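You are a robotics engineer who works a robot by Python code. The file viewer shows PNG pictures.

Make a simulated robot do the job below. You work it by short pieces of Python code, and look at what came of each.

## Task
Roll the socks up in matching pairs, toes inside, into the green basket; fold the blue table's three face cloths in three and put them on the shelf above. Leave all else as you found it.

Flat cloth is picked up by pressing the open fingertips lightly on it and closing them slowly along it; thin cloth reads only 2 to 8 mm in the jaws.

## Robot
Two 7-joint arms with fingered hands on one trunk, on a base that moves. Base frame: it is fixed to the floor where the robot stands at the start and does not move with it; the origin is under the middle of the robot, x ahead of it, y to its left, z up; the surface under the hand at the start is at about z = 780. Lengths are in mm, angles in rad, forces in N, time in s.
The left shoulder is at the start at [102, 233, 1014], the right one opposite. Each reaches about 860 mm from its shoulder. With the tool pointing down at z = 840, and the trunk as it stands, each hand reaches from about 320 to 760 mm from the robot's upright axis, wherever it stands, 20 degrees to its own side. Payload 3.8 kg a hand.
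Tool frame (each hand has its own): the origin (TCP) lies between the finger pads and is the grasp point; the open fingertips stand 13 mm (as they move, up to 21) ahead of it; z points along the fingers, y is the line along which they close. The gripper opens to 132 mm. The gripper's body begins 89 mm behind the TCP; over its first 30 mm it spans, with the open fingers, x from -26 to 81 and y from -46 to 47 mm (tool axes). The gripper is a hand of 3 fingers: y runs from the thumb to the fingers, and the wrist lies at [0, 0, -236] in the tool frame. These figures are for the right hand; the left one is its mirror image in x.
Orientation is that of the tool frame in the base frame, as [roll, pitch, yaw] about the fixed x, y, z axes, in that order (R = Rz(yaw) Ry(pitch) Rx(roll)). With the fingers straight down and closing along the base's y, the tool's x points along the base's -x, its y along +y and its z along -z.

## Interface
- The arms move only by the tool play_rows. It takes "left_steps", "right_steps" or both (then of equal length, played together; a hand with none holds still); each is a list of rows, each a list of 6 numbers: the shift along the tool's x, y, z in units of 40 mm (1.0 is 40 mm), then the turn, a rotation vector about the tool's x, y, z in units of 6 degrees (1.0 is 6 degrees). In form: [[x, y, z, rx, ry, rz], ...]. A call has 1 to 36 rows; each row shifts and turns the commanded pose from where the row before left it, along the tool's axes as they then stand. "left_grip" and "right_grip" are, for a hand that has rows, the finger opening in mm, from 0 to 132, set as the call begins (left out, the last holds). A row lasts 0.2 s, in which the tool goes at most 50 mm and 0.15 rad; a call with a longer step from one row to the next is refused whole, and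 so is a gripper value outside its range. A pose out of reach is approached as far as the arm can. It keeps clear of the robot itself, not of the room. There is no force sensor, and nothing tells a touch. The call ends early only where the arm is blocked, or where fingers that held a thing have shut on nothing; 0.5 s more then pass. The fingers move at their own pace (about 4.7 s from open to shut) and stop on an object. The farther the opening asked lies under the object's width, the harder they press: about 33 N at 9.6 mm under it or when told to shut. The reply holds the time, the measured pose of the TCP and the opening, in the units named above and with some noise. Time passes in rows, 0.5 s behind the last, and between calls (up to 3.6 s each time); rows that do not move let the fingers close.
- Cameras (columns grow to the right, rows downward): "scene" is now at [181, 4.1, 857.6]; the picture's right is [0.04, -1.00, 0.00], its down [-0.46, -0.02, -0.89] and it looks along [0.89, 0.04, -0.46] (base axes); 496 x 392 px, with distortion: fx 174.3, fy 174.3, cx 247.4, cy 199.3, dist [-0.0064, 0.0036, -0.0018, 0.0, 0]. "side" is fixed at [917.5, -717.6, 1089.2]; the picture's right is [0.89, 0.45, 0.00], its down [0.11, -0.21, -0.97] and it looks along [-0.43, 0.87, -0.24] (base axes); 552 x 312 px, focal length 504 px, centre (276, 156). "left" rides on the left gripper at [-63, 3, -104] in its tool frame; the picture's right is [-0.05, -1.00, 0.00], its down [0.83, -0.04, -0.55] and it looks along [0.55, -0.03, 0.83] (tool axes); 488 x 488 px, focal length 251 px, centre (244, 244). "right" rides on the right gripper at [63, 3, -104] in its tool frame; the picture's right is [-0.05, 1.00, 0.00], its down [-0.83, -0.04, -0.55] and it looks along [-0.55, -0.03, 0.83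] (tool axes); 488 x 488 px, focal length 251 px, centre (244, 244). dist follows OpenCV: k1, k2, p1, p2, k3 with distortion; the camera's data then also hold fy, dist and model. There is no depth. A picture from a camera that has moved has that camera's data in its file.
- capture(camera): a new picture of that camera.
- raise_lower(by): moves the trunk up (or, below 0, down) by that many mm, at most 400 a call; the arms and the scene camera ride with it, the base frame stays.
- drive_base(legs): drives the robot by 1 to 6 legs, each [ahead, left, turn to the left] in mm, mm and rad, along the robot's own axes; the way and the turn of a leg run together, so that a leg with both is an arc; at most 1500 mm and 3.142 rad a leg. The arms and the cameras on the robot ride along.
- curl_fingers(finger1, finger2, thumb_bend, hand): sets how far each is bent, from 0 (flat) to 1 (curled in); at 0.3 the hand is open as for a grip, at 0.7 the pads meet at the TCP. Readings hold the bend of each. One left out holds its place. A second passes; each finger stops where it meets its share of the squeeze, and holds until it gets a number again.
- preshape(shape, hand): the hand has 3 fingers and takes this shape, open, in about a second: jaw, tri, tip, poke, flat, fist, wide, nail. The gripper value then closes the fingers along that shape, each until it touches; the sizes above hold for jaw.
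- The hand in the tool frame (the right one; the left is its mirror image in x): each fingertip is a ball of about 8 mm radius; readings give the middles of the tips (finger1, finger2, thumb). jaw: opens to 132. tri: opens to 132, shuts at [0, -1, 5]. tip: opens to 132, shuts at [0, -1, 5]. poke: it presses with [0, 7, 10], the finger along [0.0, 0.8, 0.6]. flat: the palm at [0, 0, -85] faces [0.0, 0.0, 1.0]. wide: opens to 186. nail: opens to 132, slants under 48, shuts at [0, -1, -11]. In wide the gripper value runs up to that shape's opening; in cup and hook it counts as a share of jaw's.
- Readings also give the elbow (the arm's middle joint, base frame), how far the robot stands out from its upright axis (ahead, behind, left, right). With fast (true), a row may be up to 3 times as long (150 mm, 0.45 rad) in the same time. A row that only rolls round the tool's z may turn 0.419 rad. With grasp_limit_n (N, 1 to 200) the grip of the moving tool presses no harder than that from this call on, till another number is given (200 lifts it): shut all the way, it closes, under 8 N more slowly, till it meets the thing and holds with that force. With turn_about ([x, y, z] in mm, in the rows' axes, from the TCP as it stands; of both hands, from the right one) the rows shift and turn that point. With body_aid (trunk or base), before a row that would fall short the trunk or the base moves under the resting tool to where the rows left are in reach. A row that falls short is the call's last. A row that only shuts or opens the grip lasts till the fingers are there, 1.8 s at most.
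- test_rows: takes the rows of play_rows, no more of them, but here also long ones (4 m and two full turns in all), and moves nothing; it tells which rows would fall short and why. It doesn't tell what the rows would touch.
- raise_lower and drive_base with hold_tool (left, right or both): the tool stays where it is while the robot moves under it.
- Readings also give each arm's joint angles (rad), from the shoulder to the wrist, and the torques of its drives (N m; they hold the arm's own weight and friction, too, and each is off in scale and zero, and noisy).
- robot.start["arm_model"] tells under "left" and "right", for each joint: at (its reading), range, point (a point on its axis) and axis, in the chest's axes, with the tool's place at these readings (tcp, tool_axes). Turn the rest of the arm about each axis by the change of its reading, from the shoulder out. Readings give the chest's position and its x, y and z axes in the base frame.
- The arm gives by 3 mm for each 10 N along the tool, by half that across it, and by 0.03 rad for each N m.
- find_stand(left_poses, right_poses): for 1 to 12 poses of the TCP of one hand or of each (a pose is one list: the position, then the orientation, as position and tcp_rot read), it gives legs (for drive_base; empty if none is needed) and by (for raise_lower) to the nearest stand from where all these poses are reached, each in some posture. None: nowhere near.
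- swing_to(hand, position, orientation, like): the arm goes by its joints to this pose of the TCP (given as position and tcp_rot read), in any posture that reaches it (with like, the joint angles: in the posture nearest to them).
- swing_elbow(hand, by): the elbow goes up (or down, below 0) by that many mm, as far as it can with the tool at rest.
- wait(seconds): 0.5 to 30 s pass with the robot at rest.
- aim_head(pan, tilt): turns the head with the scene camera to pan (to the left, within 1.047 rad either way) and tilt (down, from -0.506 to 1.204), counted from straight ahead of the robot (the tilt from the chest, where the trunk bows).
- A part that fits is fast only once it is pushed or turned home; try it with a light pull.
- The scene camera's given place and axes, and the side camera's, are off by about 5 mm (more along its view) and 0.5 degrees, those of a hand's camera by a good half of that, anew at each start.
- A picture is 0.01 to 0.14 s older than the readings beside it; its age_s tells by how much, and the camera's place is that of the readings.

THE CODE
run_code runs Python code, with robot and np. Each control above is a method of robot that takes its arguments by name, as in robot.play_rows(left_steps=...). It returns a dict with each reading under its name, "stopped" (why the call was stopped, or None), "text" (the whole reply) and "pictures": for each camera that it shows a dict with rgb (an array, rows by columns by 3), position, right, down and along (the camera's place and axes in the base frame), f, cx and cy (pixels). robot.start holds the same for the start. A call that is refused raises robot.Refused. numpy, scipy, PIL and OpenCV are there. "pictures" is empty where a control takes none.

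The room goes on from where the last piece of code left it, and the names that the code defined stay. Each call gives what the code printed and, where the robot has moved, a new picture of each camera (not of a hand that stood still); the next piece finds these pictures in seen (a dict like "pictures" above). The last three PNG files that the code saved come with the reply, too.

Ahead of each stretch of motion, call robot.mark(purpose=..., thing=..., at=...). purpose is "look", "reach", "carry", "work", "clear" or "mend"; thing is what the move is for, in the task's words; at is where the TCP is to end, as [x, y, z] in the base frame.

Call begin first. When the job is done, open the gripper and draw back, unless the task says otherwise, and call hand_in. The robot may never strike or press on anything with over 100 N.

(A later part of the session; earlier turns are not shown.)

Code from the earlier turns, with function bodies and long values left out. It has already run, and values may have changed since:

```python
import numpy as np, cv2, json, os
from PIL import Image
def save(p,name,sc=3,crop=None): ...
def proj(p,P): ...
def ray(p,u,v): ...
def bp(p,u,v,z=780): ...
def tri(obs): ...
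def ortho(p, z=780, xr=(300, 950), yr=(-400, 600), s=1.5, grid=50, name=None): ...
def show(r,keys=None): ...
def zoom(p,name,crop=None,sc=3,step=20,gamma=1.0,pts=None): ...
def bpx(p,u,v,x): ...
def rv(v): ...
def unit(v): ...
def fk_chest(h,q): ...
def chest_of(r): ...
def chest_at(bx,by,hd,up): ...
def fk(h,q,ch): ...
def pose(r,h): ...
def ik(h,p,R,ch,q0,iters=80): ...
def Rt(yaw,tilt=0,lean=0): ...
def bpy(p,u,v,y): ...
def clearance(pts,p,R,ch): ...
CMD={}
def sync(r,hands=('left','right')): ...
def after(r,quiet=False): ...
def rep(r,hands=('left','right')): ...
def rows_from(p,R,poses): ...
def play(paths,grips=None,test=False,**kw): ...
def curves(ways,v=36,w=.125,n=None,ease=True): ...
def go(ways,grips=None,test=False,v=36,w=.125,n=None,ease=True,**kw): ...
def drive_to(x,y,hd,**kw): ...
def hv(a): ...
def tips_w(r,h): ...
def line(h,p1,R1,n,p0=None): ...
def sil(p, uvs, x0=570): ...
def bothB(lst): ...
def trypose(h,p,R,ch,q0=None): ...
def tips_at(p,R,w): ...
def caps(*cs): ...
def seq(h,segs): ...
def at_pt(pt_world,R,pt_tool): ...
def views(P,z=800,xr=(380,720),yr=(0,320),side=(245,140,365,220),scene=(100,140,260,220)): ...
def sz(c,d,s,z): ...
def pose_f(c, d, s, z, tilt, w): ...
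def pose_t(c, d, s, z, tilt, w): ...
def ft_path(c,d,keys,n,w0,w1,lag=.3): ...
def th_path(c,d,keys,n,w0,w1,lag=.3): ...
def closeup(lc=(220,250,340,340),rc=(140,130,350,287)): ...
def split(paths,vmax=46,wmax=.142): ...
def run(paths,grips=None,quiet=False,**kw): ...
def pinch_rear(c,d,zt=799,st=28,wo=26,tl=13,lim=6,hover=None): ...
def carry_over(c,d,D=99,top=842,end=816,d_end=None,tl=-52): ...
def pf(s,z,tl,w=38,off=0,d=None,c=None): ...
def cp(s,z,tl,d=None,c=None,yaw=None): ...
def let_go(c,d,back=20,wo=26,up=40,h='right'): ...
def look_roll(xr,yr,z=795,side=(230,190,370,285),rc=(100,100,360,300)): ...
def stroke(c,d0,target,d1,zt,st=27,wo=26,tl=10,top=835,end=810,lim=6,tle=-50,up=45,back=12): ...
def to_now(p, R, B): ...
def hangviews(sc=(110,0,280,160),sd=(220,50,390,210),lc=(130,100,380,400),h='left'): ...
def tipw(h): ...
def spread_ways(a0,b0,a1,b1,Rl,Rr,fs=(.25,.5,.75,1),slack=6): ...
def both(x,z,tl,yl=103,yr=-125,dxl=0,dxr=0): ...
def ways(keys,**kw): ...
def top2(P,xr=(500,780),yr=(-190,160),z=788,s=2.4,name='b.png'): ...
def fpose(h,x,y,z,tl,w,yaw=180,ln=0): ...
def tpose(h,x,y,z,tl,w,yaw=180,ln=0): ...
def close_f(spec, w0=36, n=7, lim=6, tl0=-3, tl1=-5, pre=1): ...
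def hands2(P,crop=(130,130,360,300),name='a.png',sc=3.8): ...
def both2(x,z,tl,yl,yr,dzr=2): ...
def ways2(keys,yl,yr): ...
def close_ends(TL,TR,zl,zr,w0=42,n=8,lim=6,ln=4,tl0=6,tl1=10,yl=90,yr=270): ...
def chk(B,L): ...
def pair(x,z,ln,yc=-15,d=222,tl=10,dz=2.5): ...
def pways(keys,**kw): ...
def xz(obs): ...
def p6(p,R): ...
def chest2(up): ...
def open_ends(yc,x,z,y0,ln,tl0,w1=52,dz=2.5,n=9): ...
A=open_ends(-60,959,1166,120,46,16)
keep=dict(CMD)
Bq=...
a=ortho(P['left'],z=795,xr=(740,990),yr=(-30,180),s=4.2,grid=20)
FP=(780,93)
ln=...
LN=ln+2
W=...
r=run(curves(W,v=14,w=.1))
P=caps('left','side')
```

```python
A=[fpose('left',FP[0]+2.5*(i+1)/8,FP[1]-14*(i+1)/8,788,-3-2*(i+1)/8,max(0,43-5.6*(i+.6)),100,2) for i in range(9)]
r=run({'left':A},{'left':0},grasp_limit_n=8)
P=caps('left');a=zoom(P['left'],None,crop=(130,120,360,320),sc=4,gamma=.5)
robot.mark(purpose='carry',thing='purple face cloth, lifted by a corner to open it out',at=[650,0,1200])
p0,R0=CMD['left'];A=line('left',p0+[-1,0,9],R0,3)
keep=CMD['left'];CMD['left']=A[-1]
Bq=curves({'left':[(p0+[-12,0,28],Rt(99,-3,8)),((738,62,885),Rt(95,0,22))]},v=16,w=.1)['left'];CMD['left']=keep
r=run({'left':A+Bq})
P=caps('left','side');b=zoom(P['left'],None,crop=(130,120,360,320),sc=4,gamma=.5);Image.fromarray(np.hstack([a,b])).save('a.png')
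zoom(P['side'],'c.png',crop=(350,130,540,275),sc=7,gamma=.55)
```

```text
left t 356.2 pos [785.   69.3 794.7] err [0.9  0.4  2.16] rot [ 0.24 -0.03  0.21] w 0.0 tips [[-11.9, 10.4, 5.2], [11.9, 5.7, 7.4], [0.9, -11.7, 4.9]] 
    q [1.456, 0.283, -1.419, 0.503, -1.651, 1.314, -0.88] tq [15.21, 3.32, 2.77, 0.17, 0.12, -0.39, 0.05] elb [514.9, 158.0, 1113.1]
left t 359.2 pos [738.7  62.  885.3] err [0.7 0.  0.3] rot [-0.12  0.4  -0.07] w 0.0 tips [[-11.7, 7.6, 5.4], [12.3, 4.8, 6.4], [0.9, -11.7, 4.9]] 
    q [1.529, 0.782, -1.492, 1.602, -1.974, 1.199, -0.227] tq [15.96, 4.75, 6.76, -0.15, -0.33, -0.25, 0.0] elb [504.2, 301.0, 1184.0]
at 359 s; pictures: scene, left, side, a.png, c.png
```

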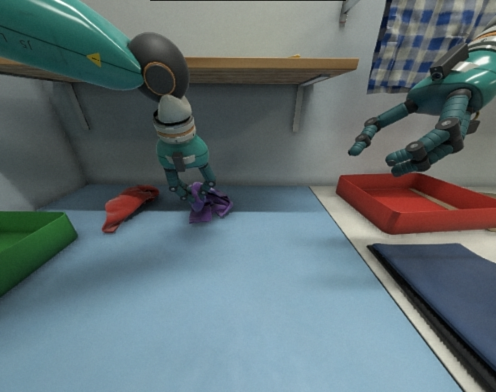

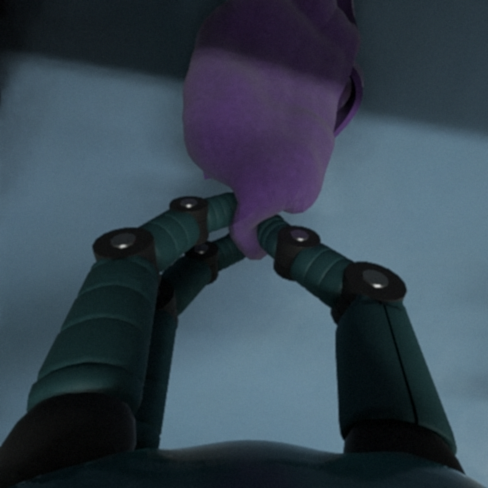

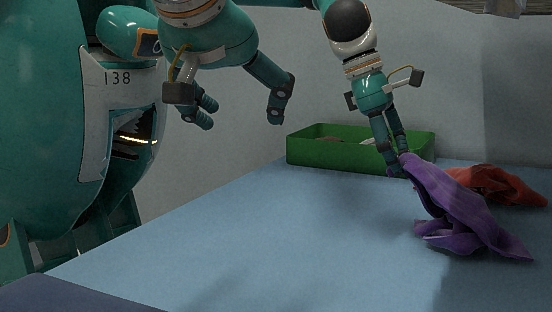

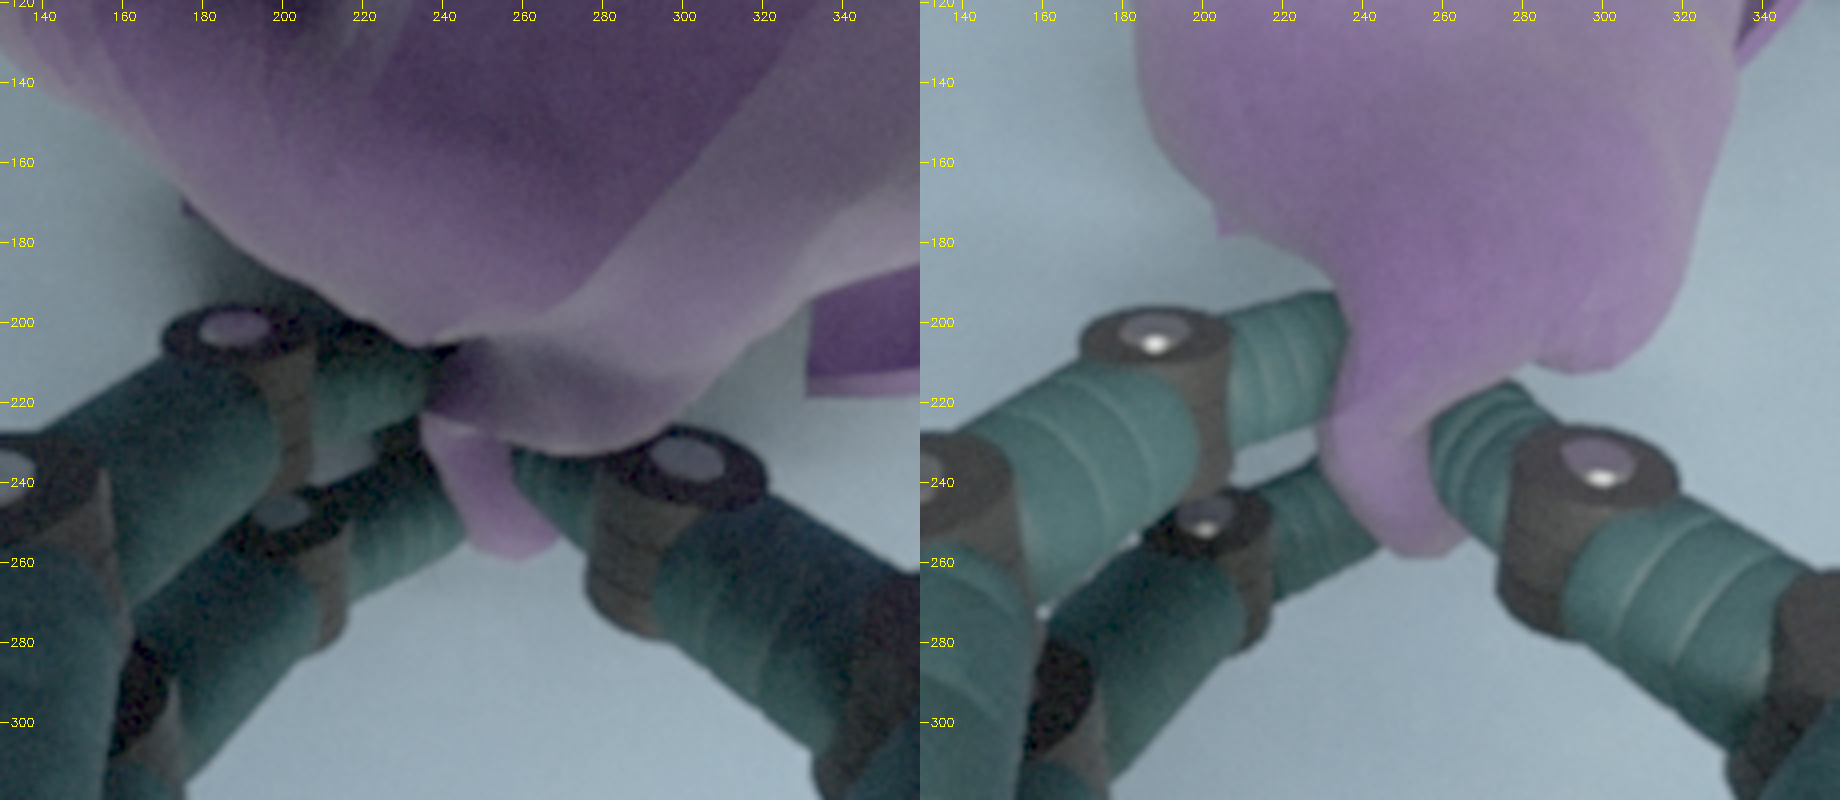

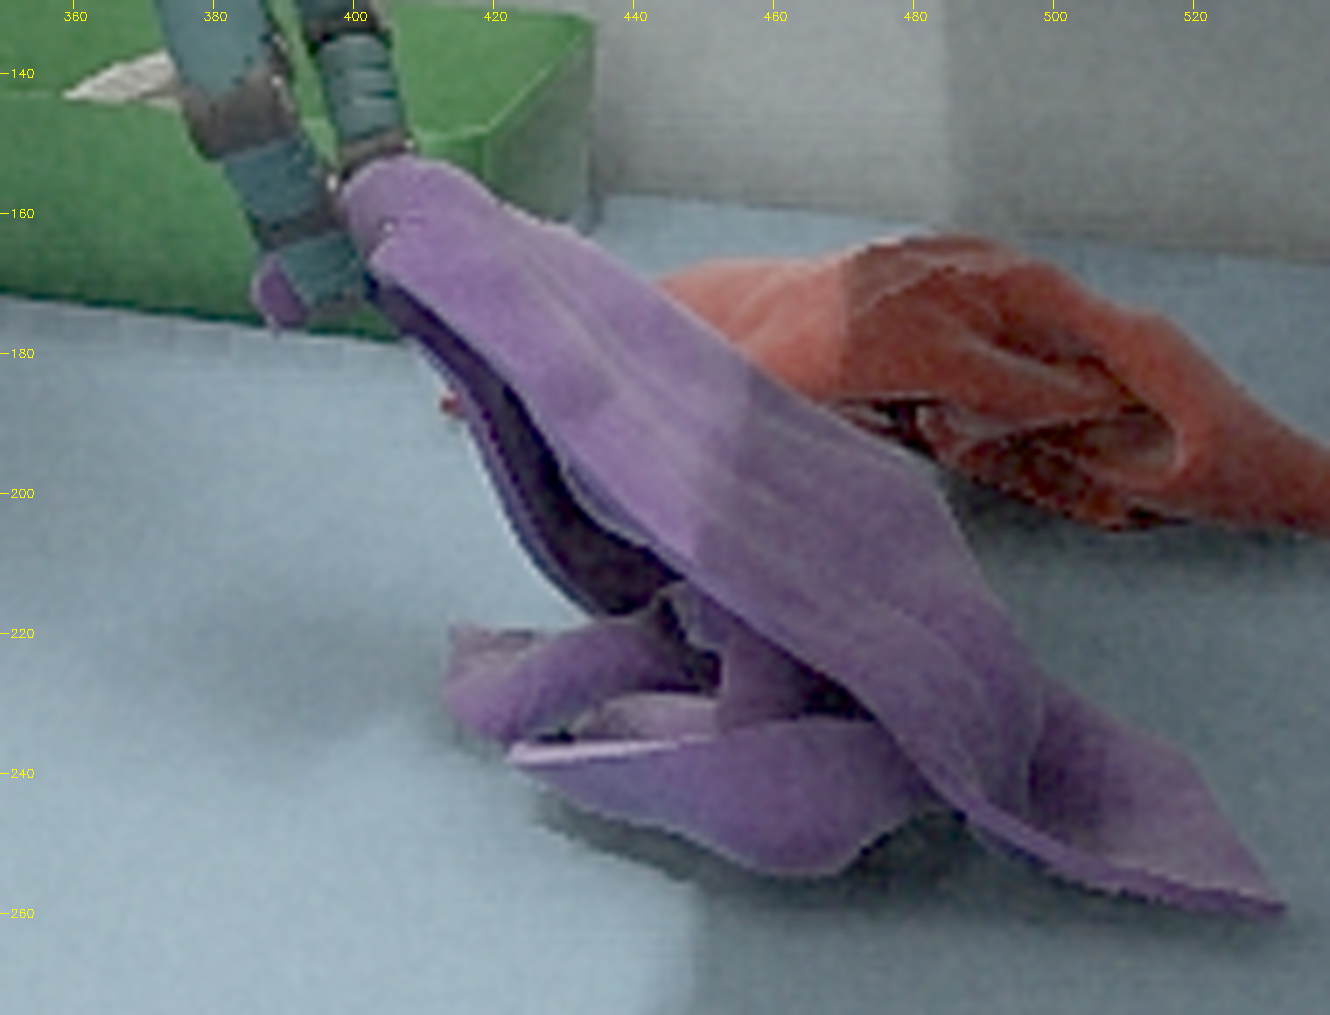

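```python
W={'left':[((695,50,985),Rt(102,0,26)),((660,35,1110),Rt(120,0,22)),((645,25,1200),Rt(140,0,16))],
   'right':[((638,-235,1000),Rt(187,0,52)),((632,-215,992),Rt(183,0,60)),((628,-195,988),Rt(180,0,66))]}
r=run(curves(W,v=22,w=.1))
H=hangviews(sc=(100,20,300,260),sd=(220,20,400,260),lc=(110,60,380,420),h='right')
```

```text
left t 363.2 pos [ 646.2   25.  1200.1] err [1.2 0.  0.1] rot [-0.32  0.01  0.  ] w 0.0 tips [[-11.7, 7.6, 5.4], [12.3, 5.2, 7.1], [0.0, -11.4, 3.7]] 
    q [2.196, 0.764, -1.443, 1.463, -1.267, 1.803, 0.436] tq [14.46, 3.3, 6.1, -3.12, -0.29, 0.12, 0.06] elb [468.9, 235.9, 1381.0]
right t 363.2 pos [ 628.  -194.9  988.1] err [0.  0.1 0.1] rot [-0.13 -0.29  0.23] w 59.3 tips [[11.8, 38.5, 4.9], [-11.8, 38.3, 4.8], [-0.2, -38.9, 4.2]] 
    q [1.044, 1.278, -1.094, 1.702, -0.473, 0.887, 0.052] tq [11.77, 7.76, 7.03, 1.87, 0.65, -0.05, 0.01] elb [381.0, -565.1, 1151.9]
at 364 s; pictures: scene, right, left, side, a.png, b.png
```

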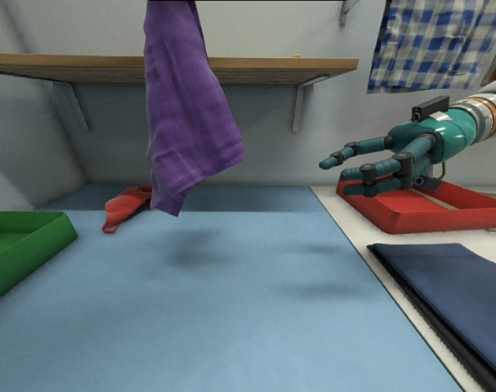

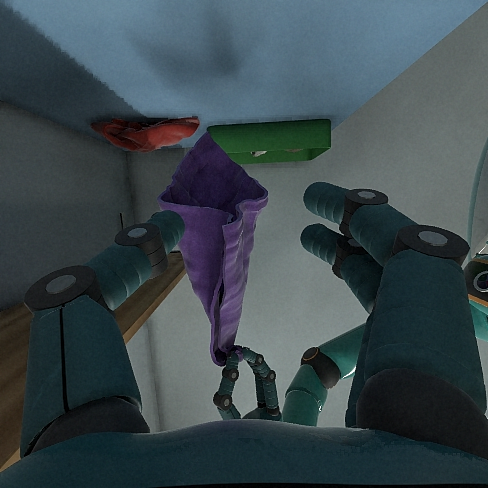

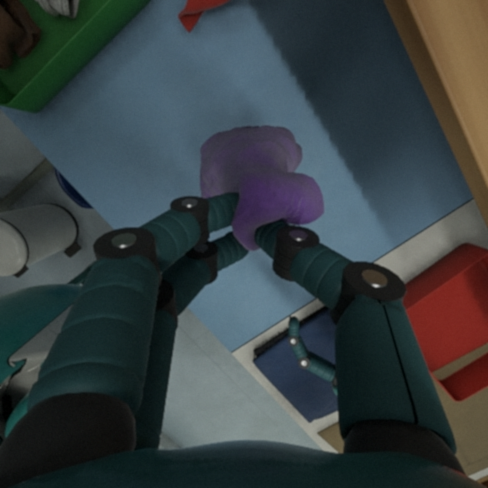

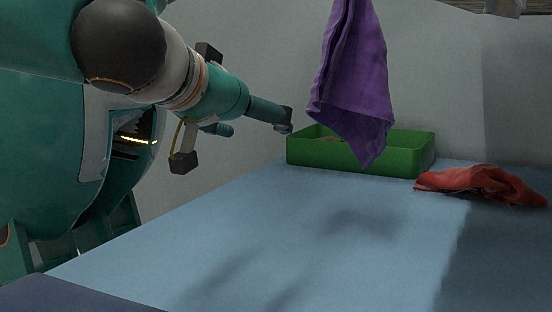

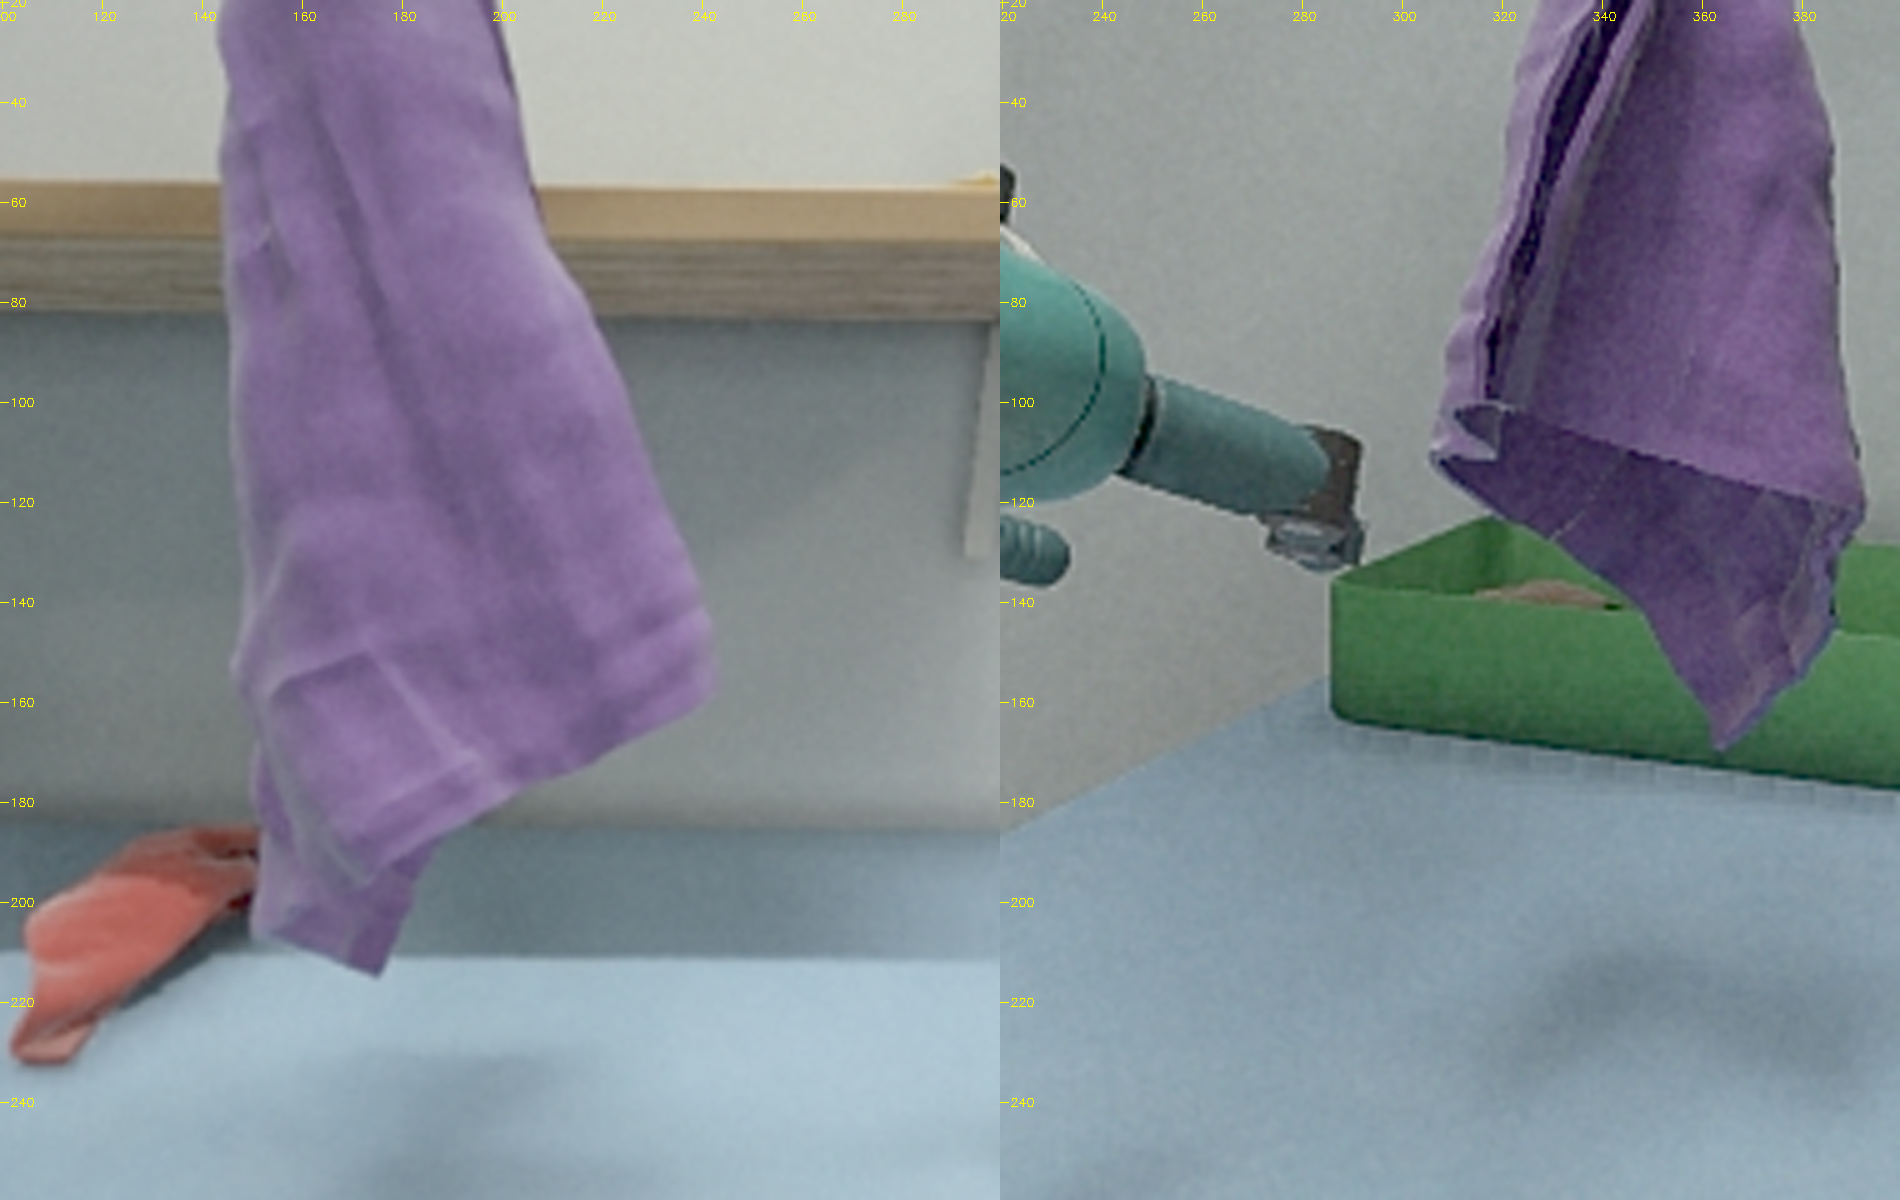

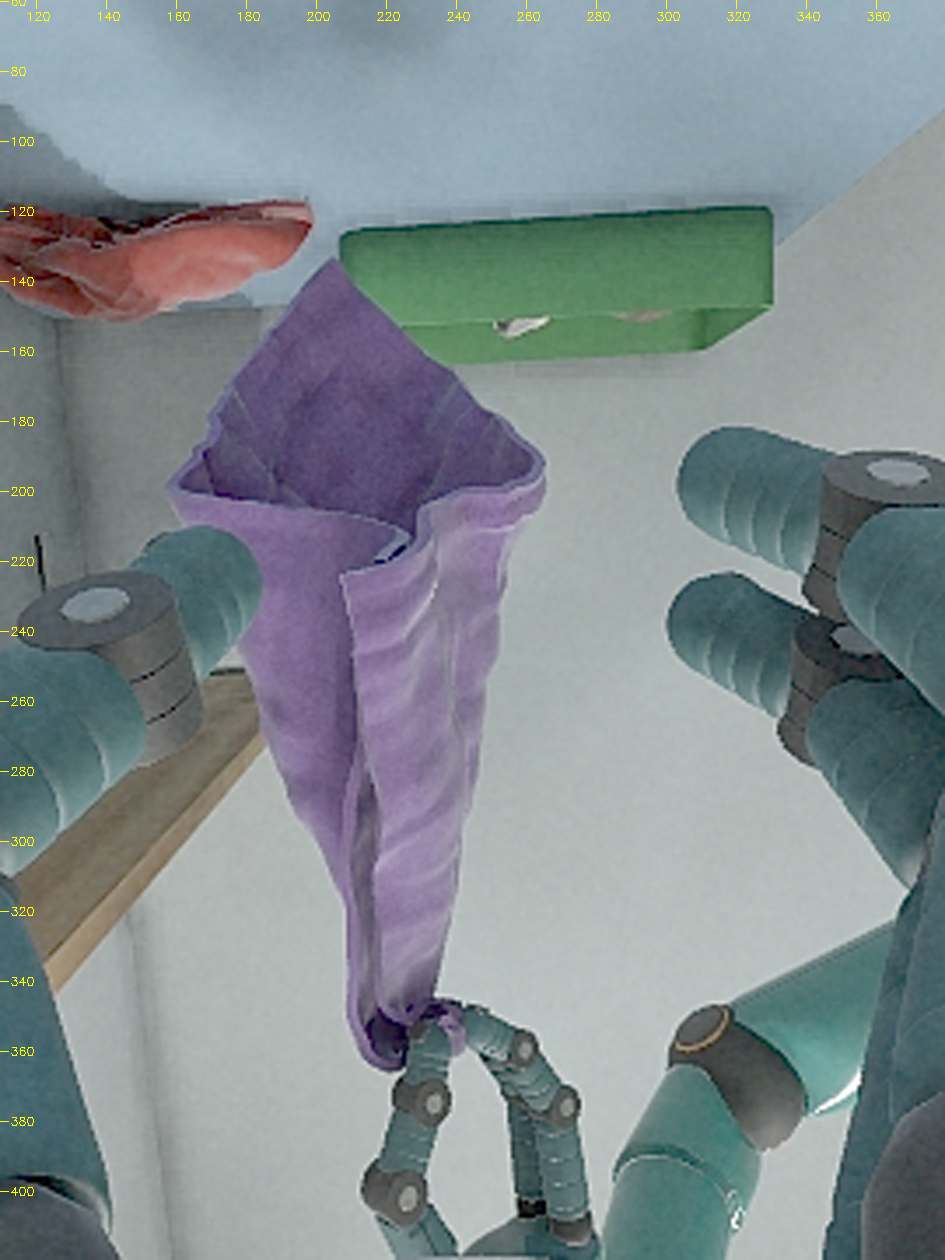

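```python
H=caps('right','side','scene')
a=zoom(H['right'],None,crop=(150,175,275,275),sc=8,gamma=.5,step=10);b=zoom(H['side'],None,crop=(295,60,375,126),sc=12,gamma=.5,step=10)
Image.fromarray(np.hstack([a[:792],b[:792]])).save('a.png')
zoom(H['scene'],'b.png',crop=(140,100,260,220),sc=8,gamma=.6,step=10)
```

```text
at 368 s; pictures: a.png, b.png
```

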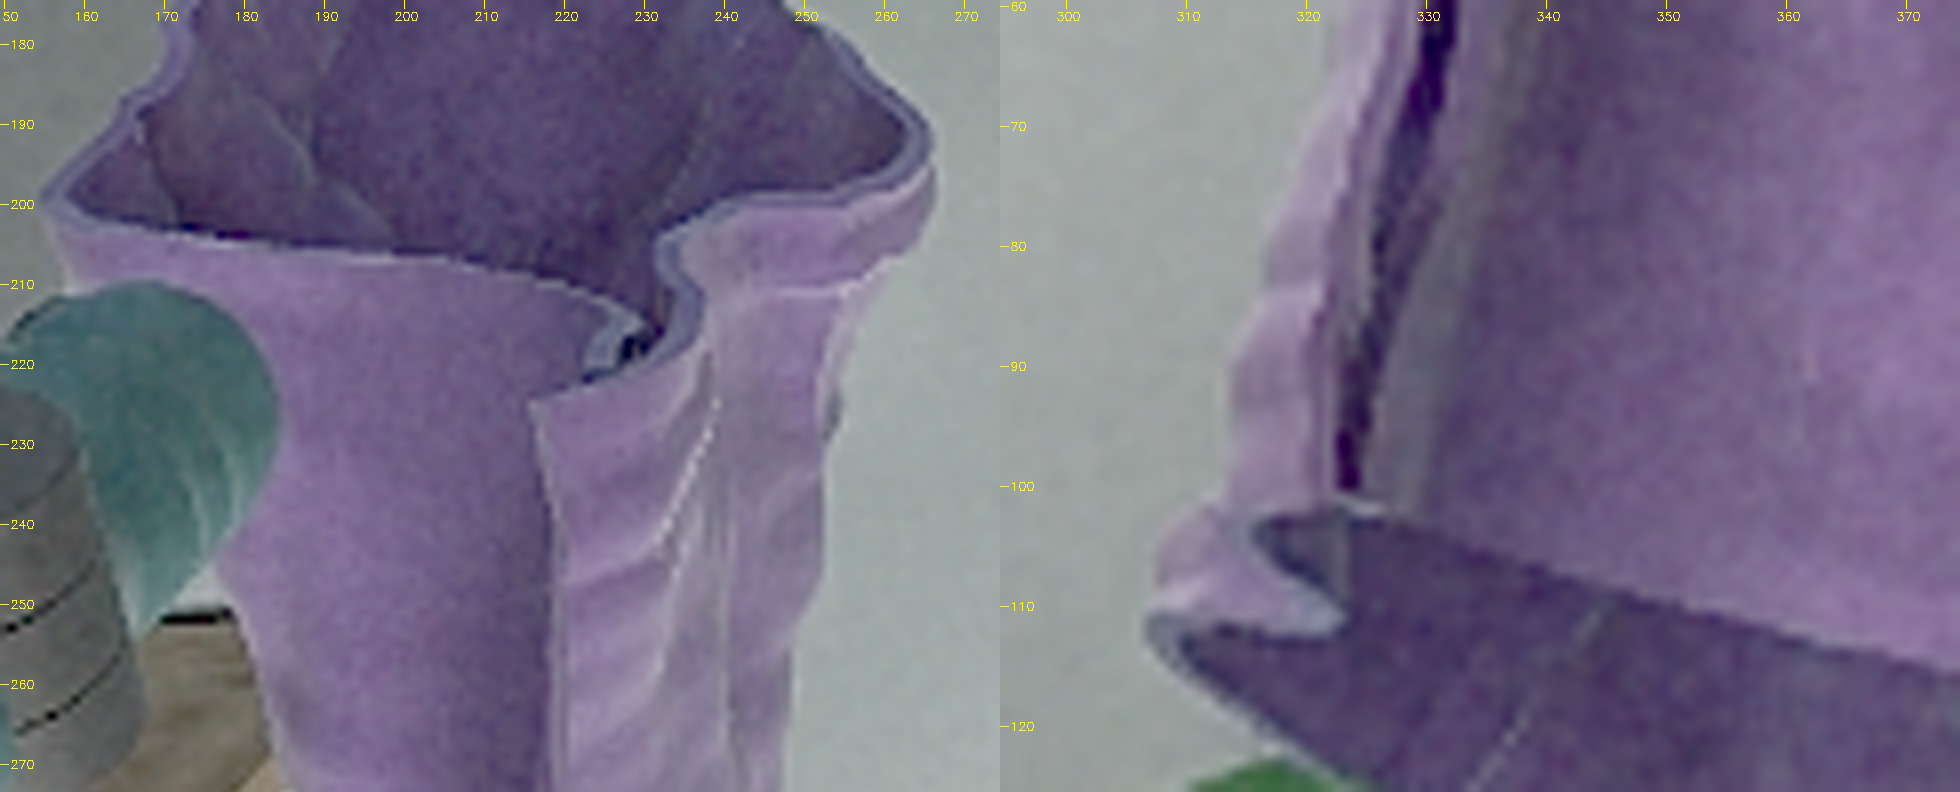

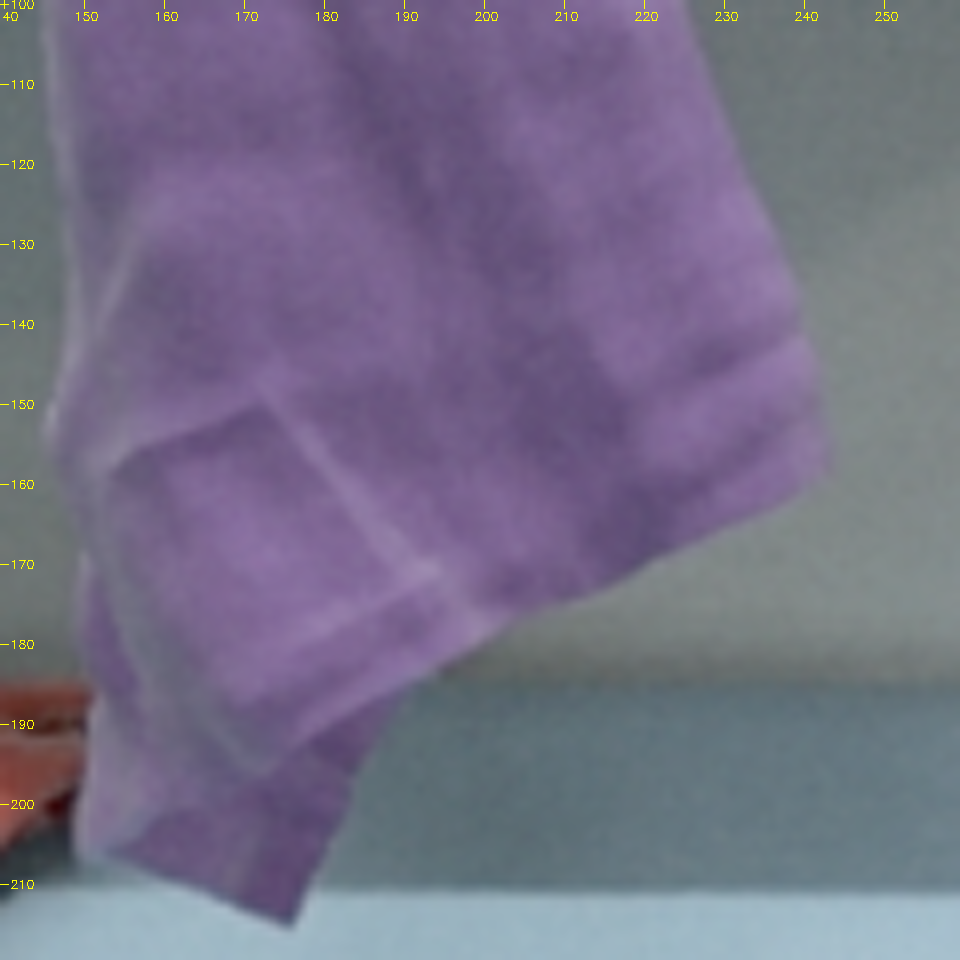

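```python
pr,pd,ps=H['right'],H['side'],H['scene']
print('N',tri([(pr,216,225),(pd,321.5,101),(ps,243,158)]),tri([(pr,216,225),(pd,321.5,101)]))
print('N bend',tri([(pr,236,217),(pd,314,104),(ps,228,166)]),tri([(pr,236,217),(pd,314,104)]))
print('N valley',tri([(pr,233,204),(pd,322.5,111)]))
print('N fold',tri([(pr,265,192),(pd,307,112),(ps,171,196)]))
print('F',tri([(pr,223,221),(pd,325,100.5)]),'F bend',tri([(pr,229,215),(pd,328,102)]))
print('F fold',tri([(pr,156,199),(pd,393,121)]))
print('low',tri([(pr,205,134),(pd,363.5,169),(ps,176,215)]))
print(pr['position'],ps['position'])
```

```text
N (array([657.76, -50.28, 995.22]), [4.150102305005914, 2.3359694358837895, 4.721214922770313]) (array([659.46, -59.02, 997.63]), [0.3303706859781718, 0.33037068597785474])
N bend (array([637.26, -28.02, 988.37]), [4.934942160047015, 1.746028465841822, 4.442608954244148]) (array([639.98, -39.95, 990.85]), [0.6769493622654287, 0.6769493622653572])
N valley (array([643.86, -14.99, 977.28]), [0.4183934063763653, 0.4183934063762507])
N fold (array([595.4 ,  48.01, 961.13]), [6.764486209224715, 3.899825512553536, 6.1708918362926175])
F (array([654.86, -33.89, 995.54]), [0.06261841809505392, 0.06261841809521945]) F bend (array([649.89,  -8.62, 990.37]), [0.3581516514845375, 0.35815165148466876])
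F fold (array([744.31,  11.46, 966.  ]), [0.6990003413334609, 0.6990003413336082])
low (array([682.57,  90.67, 867.6 ]), [5.9408518491739875, 3.1283463628637063, 3.1758498151829206])
[ 624.9 -315.   973.2] [ 381.   -57.  1066.5]
at 368 s; pictures: none, as the robot has not moved
```

```python
robot.mark(purpose='reach',thing='purple face cloth (second corner)',at=[640,-46,1012])
R=Rt(180,0,68)
r=run(curves({'right':[((650,-130,1018),R),((654,-80,1018),R)]},v=20,w=.1),{'right':36})
H=caps('right','side','scene');T=tips_w(r,'right');print(T)
a=zoom(H['right'],None,crop=(150,150,330,290),sc=5.5,gamma=.5,step=10);b=zoom(H['side'],None,crop=(280,50,370,127),sc=10,gamma=.5,step=10,pts=T)
Image.fromarray(np.hstack([a[:770],b[:770]])).save('a.png')
zoom(H['scene'],'b.png',crop=(190,100,310,200),sc=9,gamma=.6,step=10,pts=T)
```

```text
right t 369.9 pos [ 654.   -79.9 1018.1] err [0.  0.1 0.1] rot [-0.25 -0.01  0.26] w 36.4 tips [[11.8, 26.1, 6.0], [-11.9, 26.0, 4.8], [0.8, -27.7, 4.0]] 
    q [1.253, 1.056, -1.199, 1.677, -0.548, 0.707, 0.246] tq [14.33, 5.31, 7.06, 1.44, 0.49, -0.14, -0.01] elb [446.1, -508.1, 1152.0]
[[ 627.82  -78.81 1005.06]
 [ 628.03  -71.05 1027.49]
 [ 681.68  -76.43 1015.7 ]]
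at 370 s; pictures: scene, right, side, a.png, b.png
```

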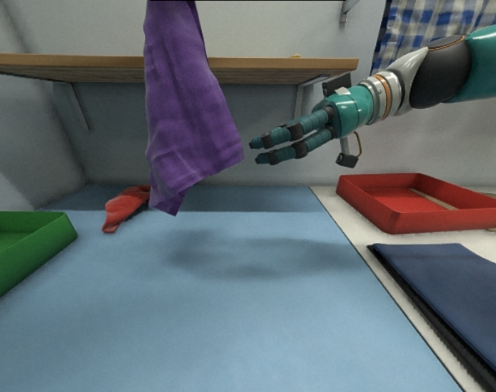

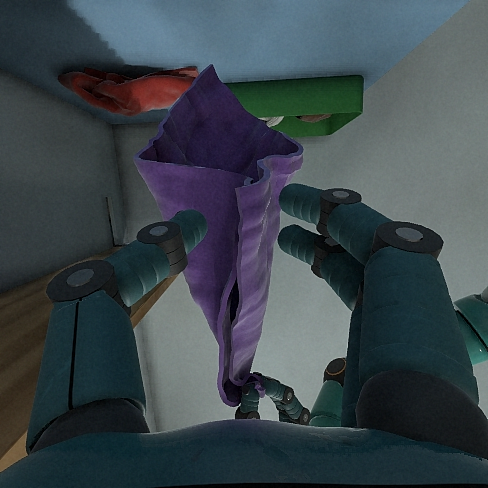

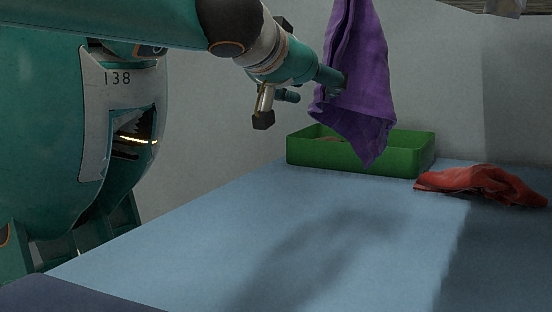

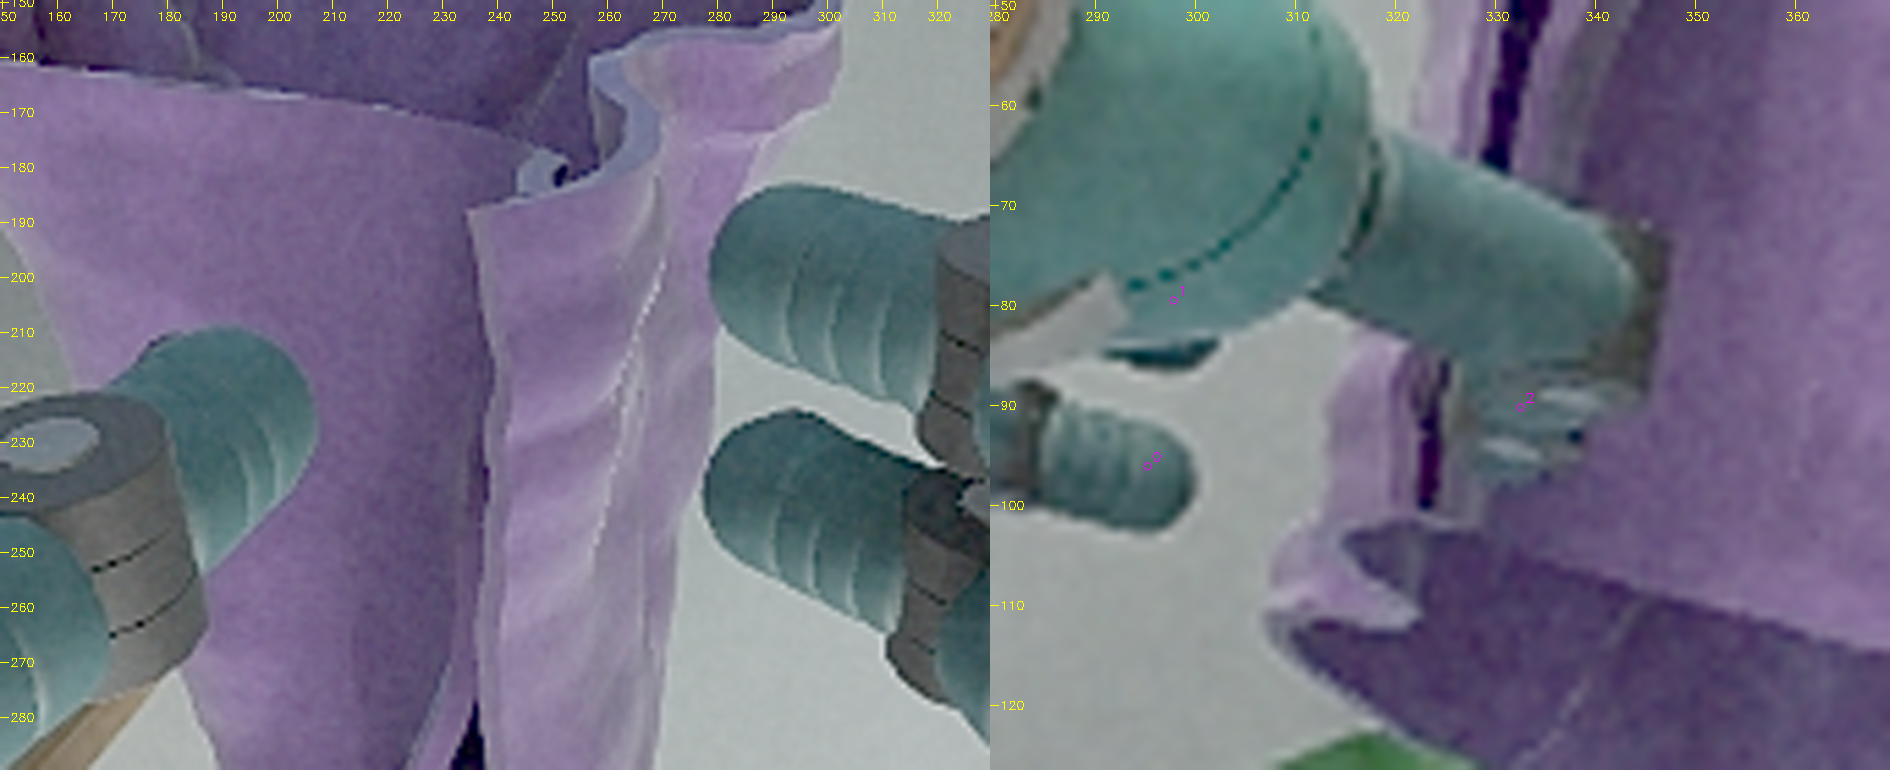

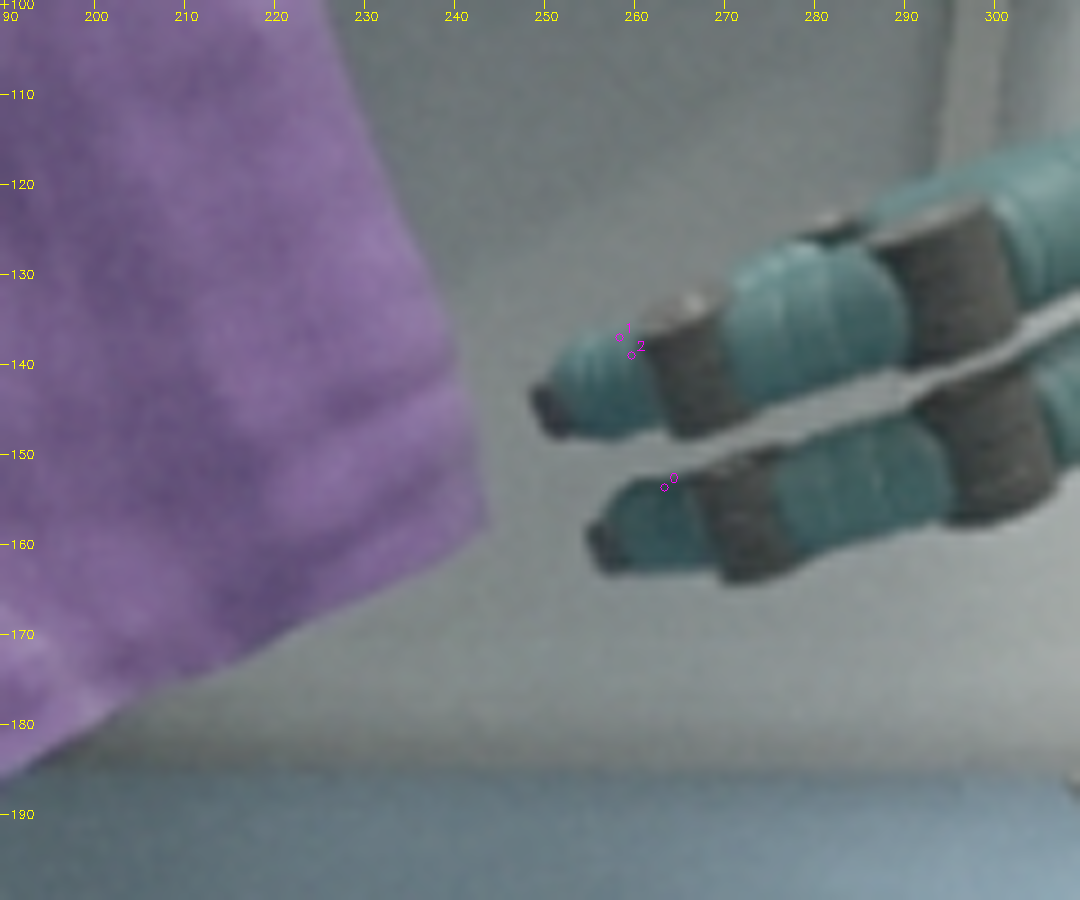

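```python
SO=np.array([3.5,-5.4])
def sc(p,u,v): return (p,u+SO[0],v+SO[1])
print('N',tri([(H['right'],235,188),sc(H['scene'],243.5,158)]),tri([(H['right'],235,188),(pr,216,225)]),tri([(H['right'],235,188),(H['side'],321,100.5)]))
print('F',tri([(H['right'],244,185),(pr,223,221)]),tri([(H['right'],244,185),(H['side'],324.7,99.5)]))
print('bend',tri([(H['right'],268,176),(pr,236,217)]),tri([(H['right'],268,176),(H['side'],313.5,103)]))
for v,u in ((140,240),(125,235.5)): print(bpx(*sc(H['scene'],u,v),654))
```

```text
N (array([659.06, -55.54, 998.01]), [0.8852258845525324, 0.8852258845527115]) (array([658.7 , -63.7 , 997.08]), [0.3264857929626981, 0.326485792962793]) (array([658.52, -58.49, 997.85]), [0.6811414853338955, 0.6811414853338108])
F (array([654.09, -39.6 , 995.26]), [0.17469263362594273, 0.17469263362560544]) (array([653.87, -32.04, 995.92]), [0.7663465517536416, 0.766346551753492])
bend (array([639.41, -45.31, 991.1 ]), [0.005835558149316866, 0.005835558149031579]) (array([638.74, -38.  , 991.03]), [0.3445930497193288, 0.3445930497192238])
[ 654.    -50.39 1026.68]
[ 654.    -44.18 1046.95]
at 370 s; pictures: none, as the robot has not moved
```

```python
r=run(curves({'right':[((654,-46.5,1013.5),R)]},v=14))
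A=[(np.array([654-16*min(1,(i+.6)/6.4),-46.5+1.5*max(0,(i-3))/4,1013.5]),R) for i in range(8)]
r=run({'right':A},{'right':0},grasp_limit_n=8)
H=caps('right','side','scene')
a=zoom(H['right'],None,crop=(150,150,330,290),sc=5.5,gamma=.5,step=10);b=zoom(H['side'],None,crop=(280,50,370,127),sc=10,gamma=.5,step=10)
Image.fromarray(np.hstack([a[:770],b[:770]])).save('a.png')
zoom(H['scene'],'b.png',crop=(170,100,290,200),sc=9,gamma=.6,step=10)
```

```text
right t 371.1 pos [ 653.9  -46.5 1014.6] err [-0.1  0.   1.1] rot [-0.25 -0.01  0.3 ] w 36.6 tips [[11.8, 26.1, 6.0], [-11.9, 26.0, 4.8], [0.8, -27.7, 4.0]] 
    q [1.29, 0.986, -1.234, 1.67, -0.583, 0.642, 0.29] tq [14.96, 5.52, 6.92, 1.78, 0.41, -0.27, 0.02] elb [460.9, -489.0, 1149.9]
right t 373.2 pos [ 638.1  -46.1 1013.6] err [ 0.1 -1.1  0.1] rot [-0.2  -0.01  0.33] w 0.0 tips [[11.3, 5.8, 5.9], [-12.8, 5.5, 6.6], [-0.3, -8.3, 6.6]] 
    q [1.283, 1.016, -1.246, 1.744, -0.595, 0.597, 0.311] tq [14.08, 5.09, 7.24, 1.44, 0.46, -0.18, 0.0] elb [455.9, -496.1, 1152.0]
at 374 s; pictures: scene, right, side, a.png, b.png
```

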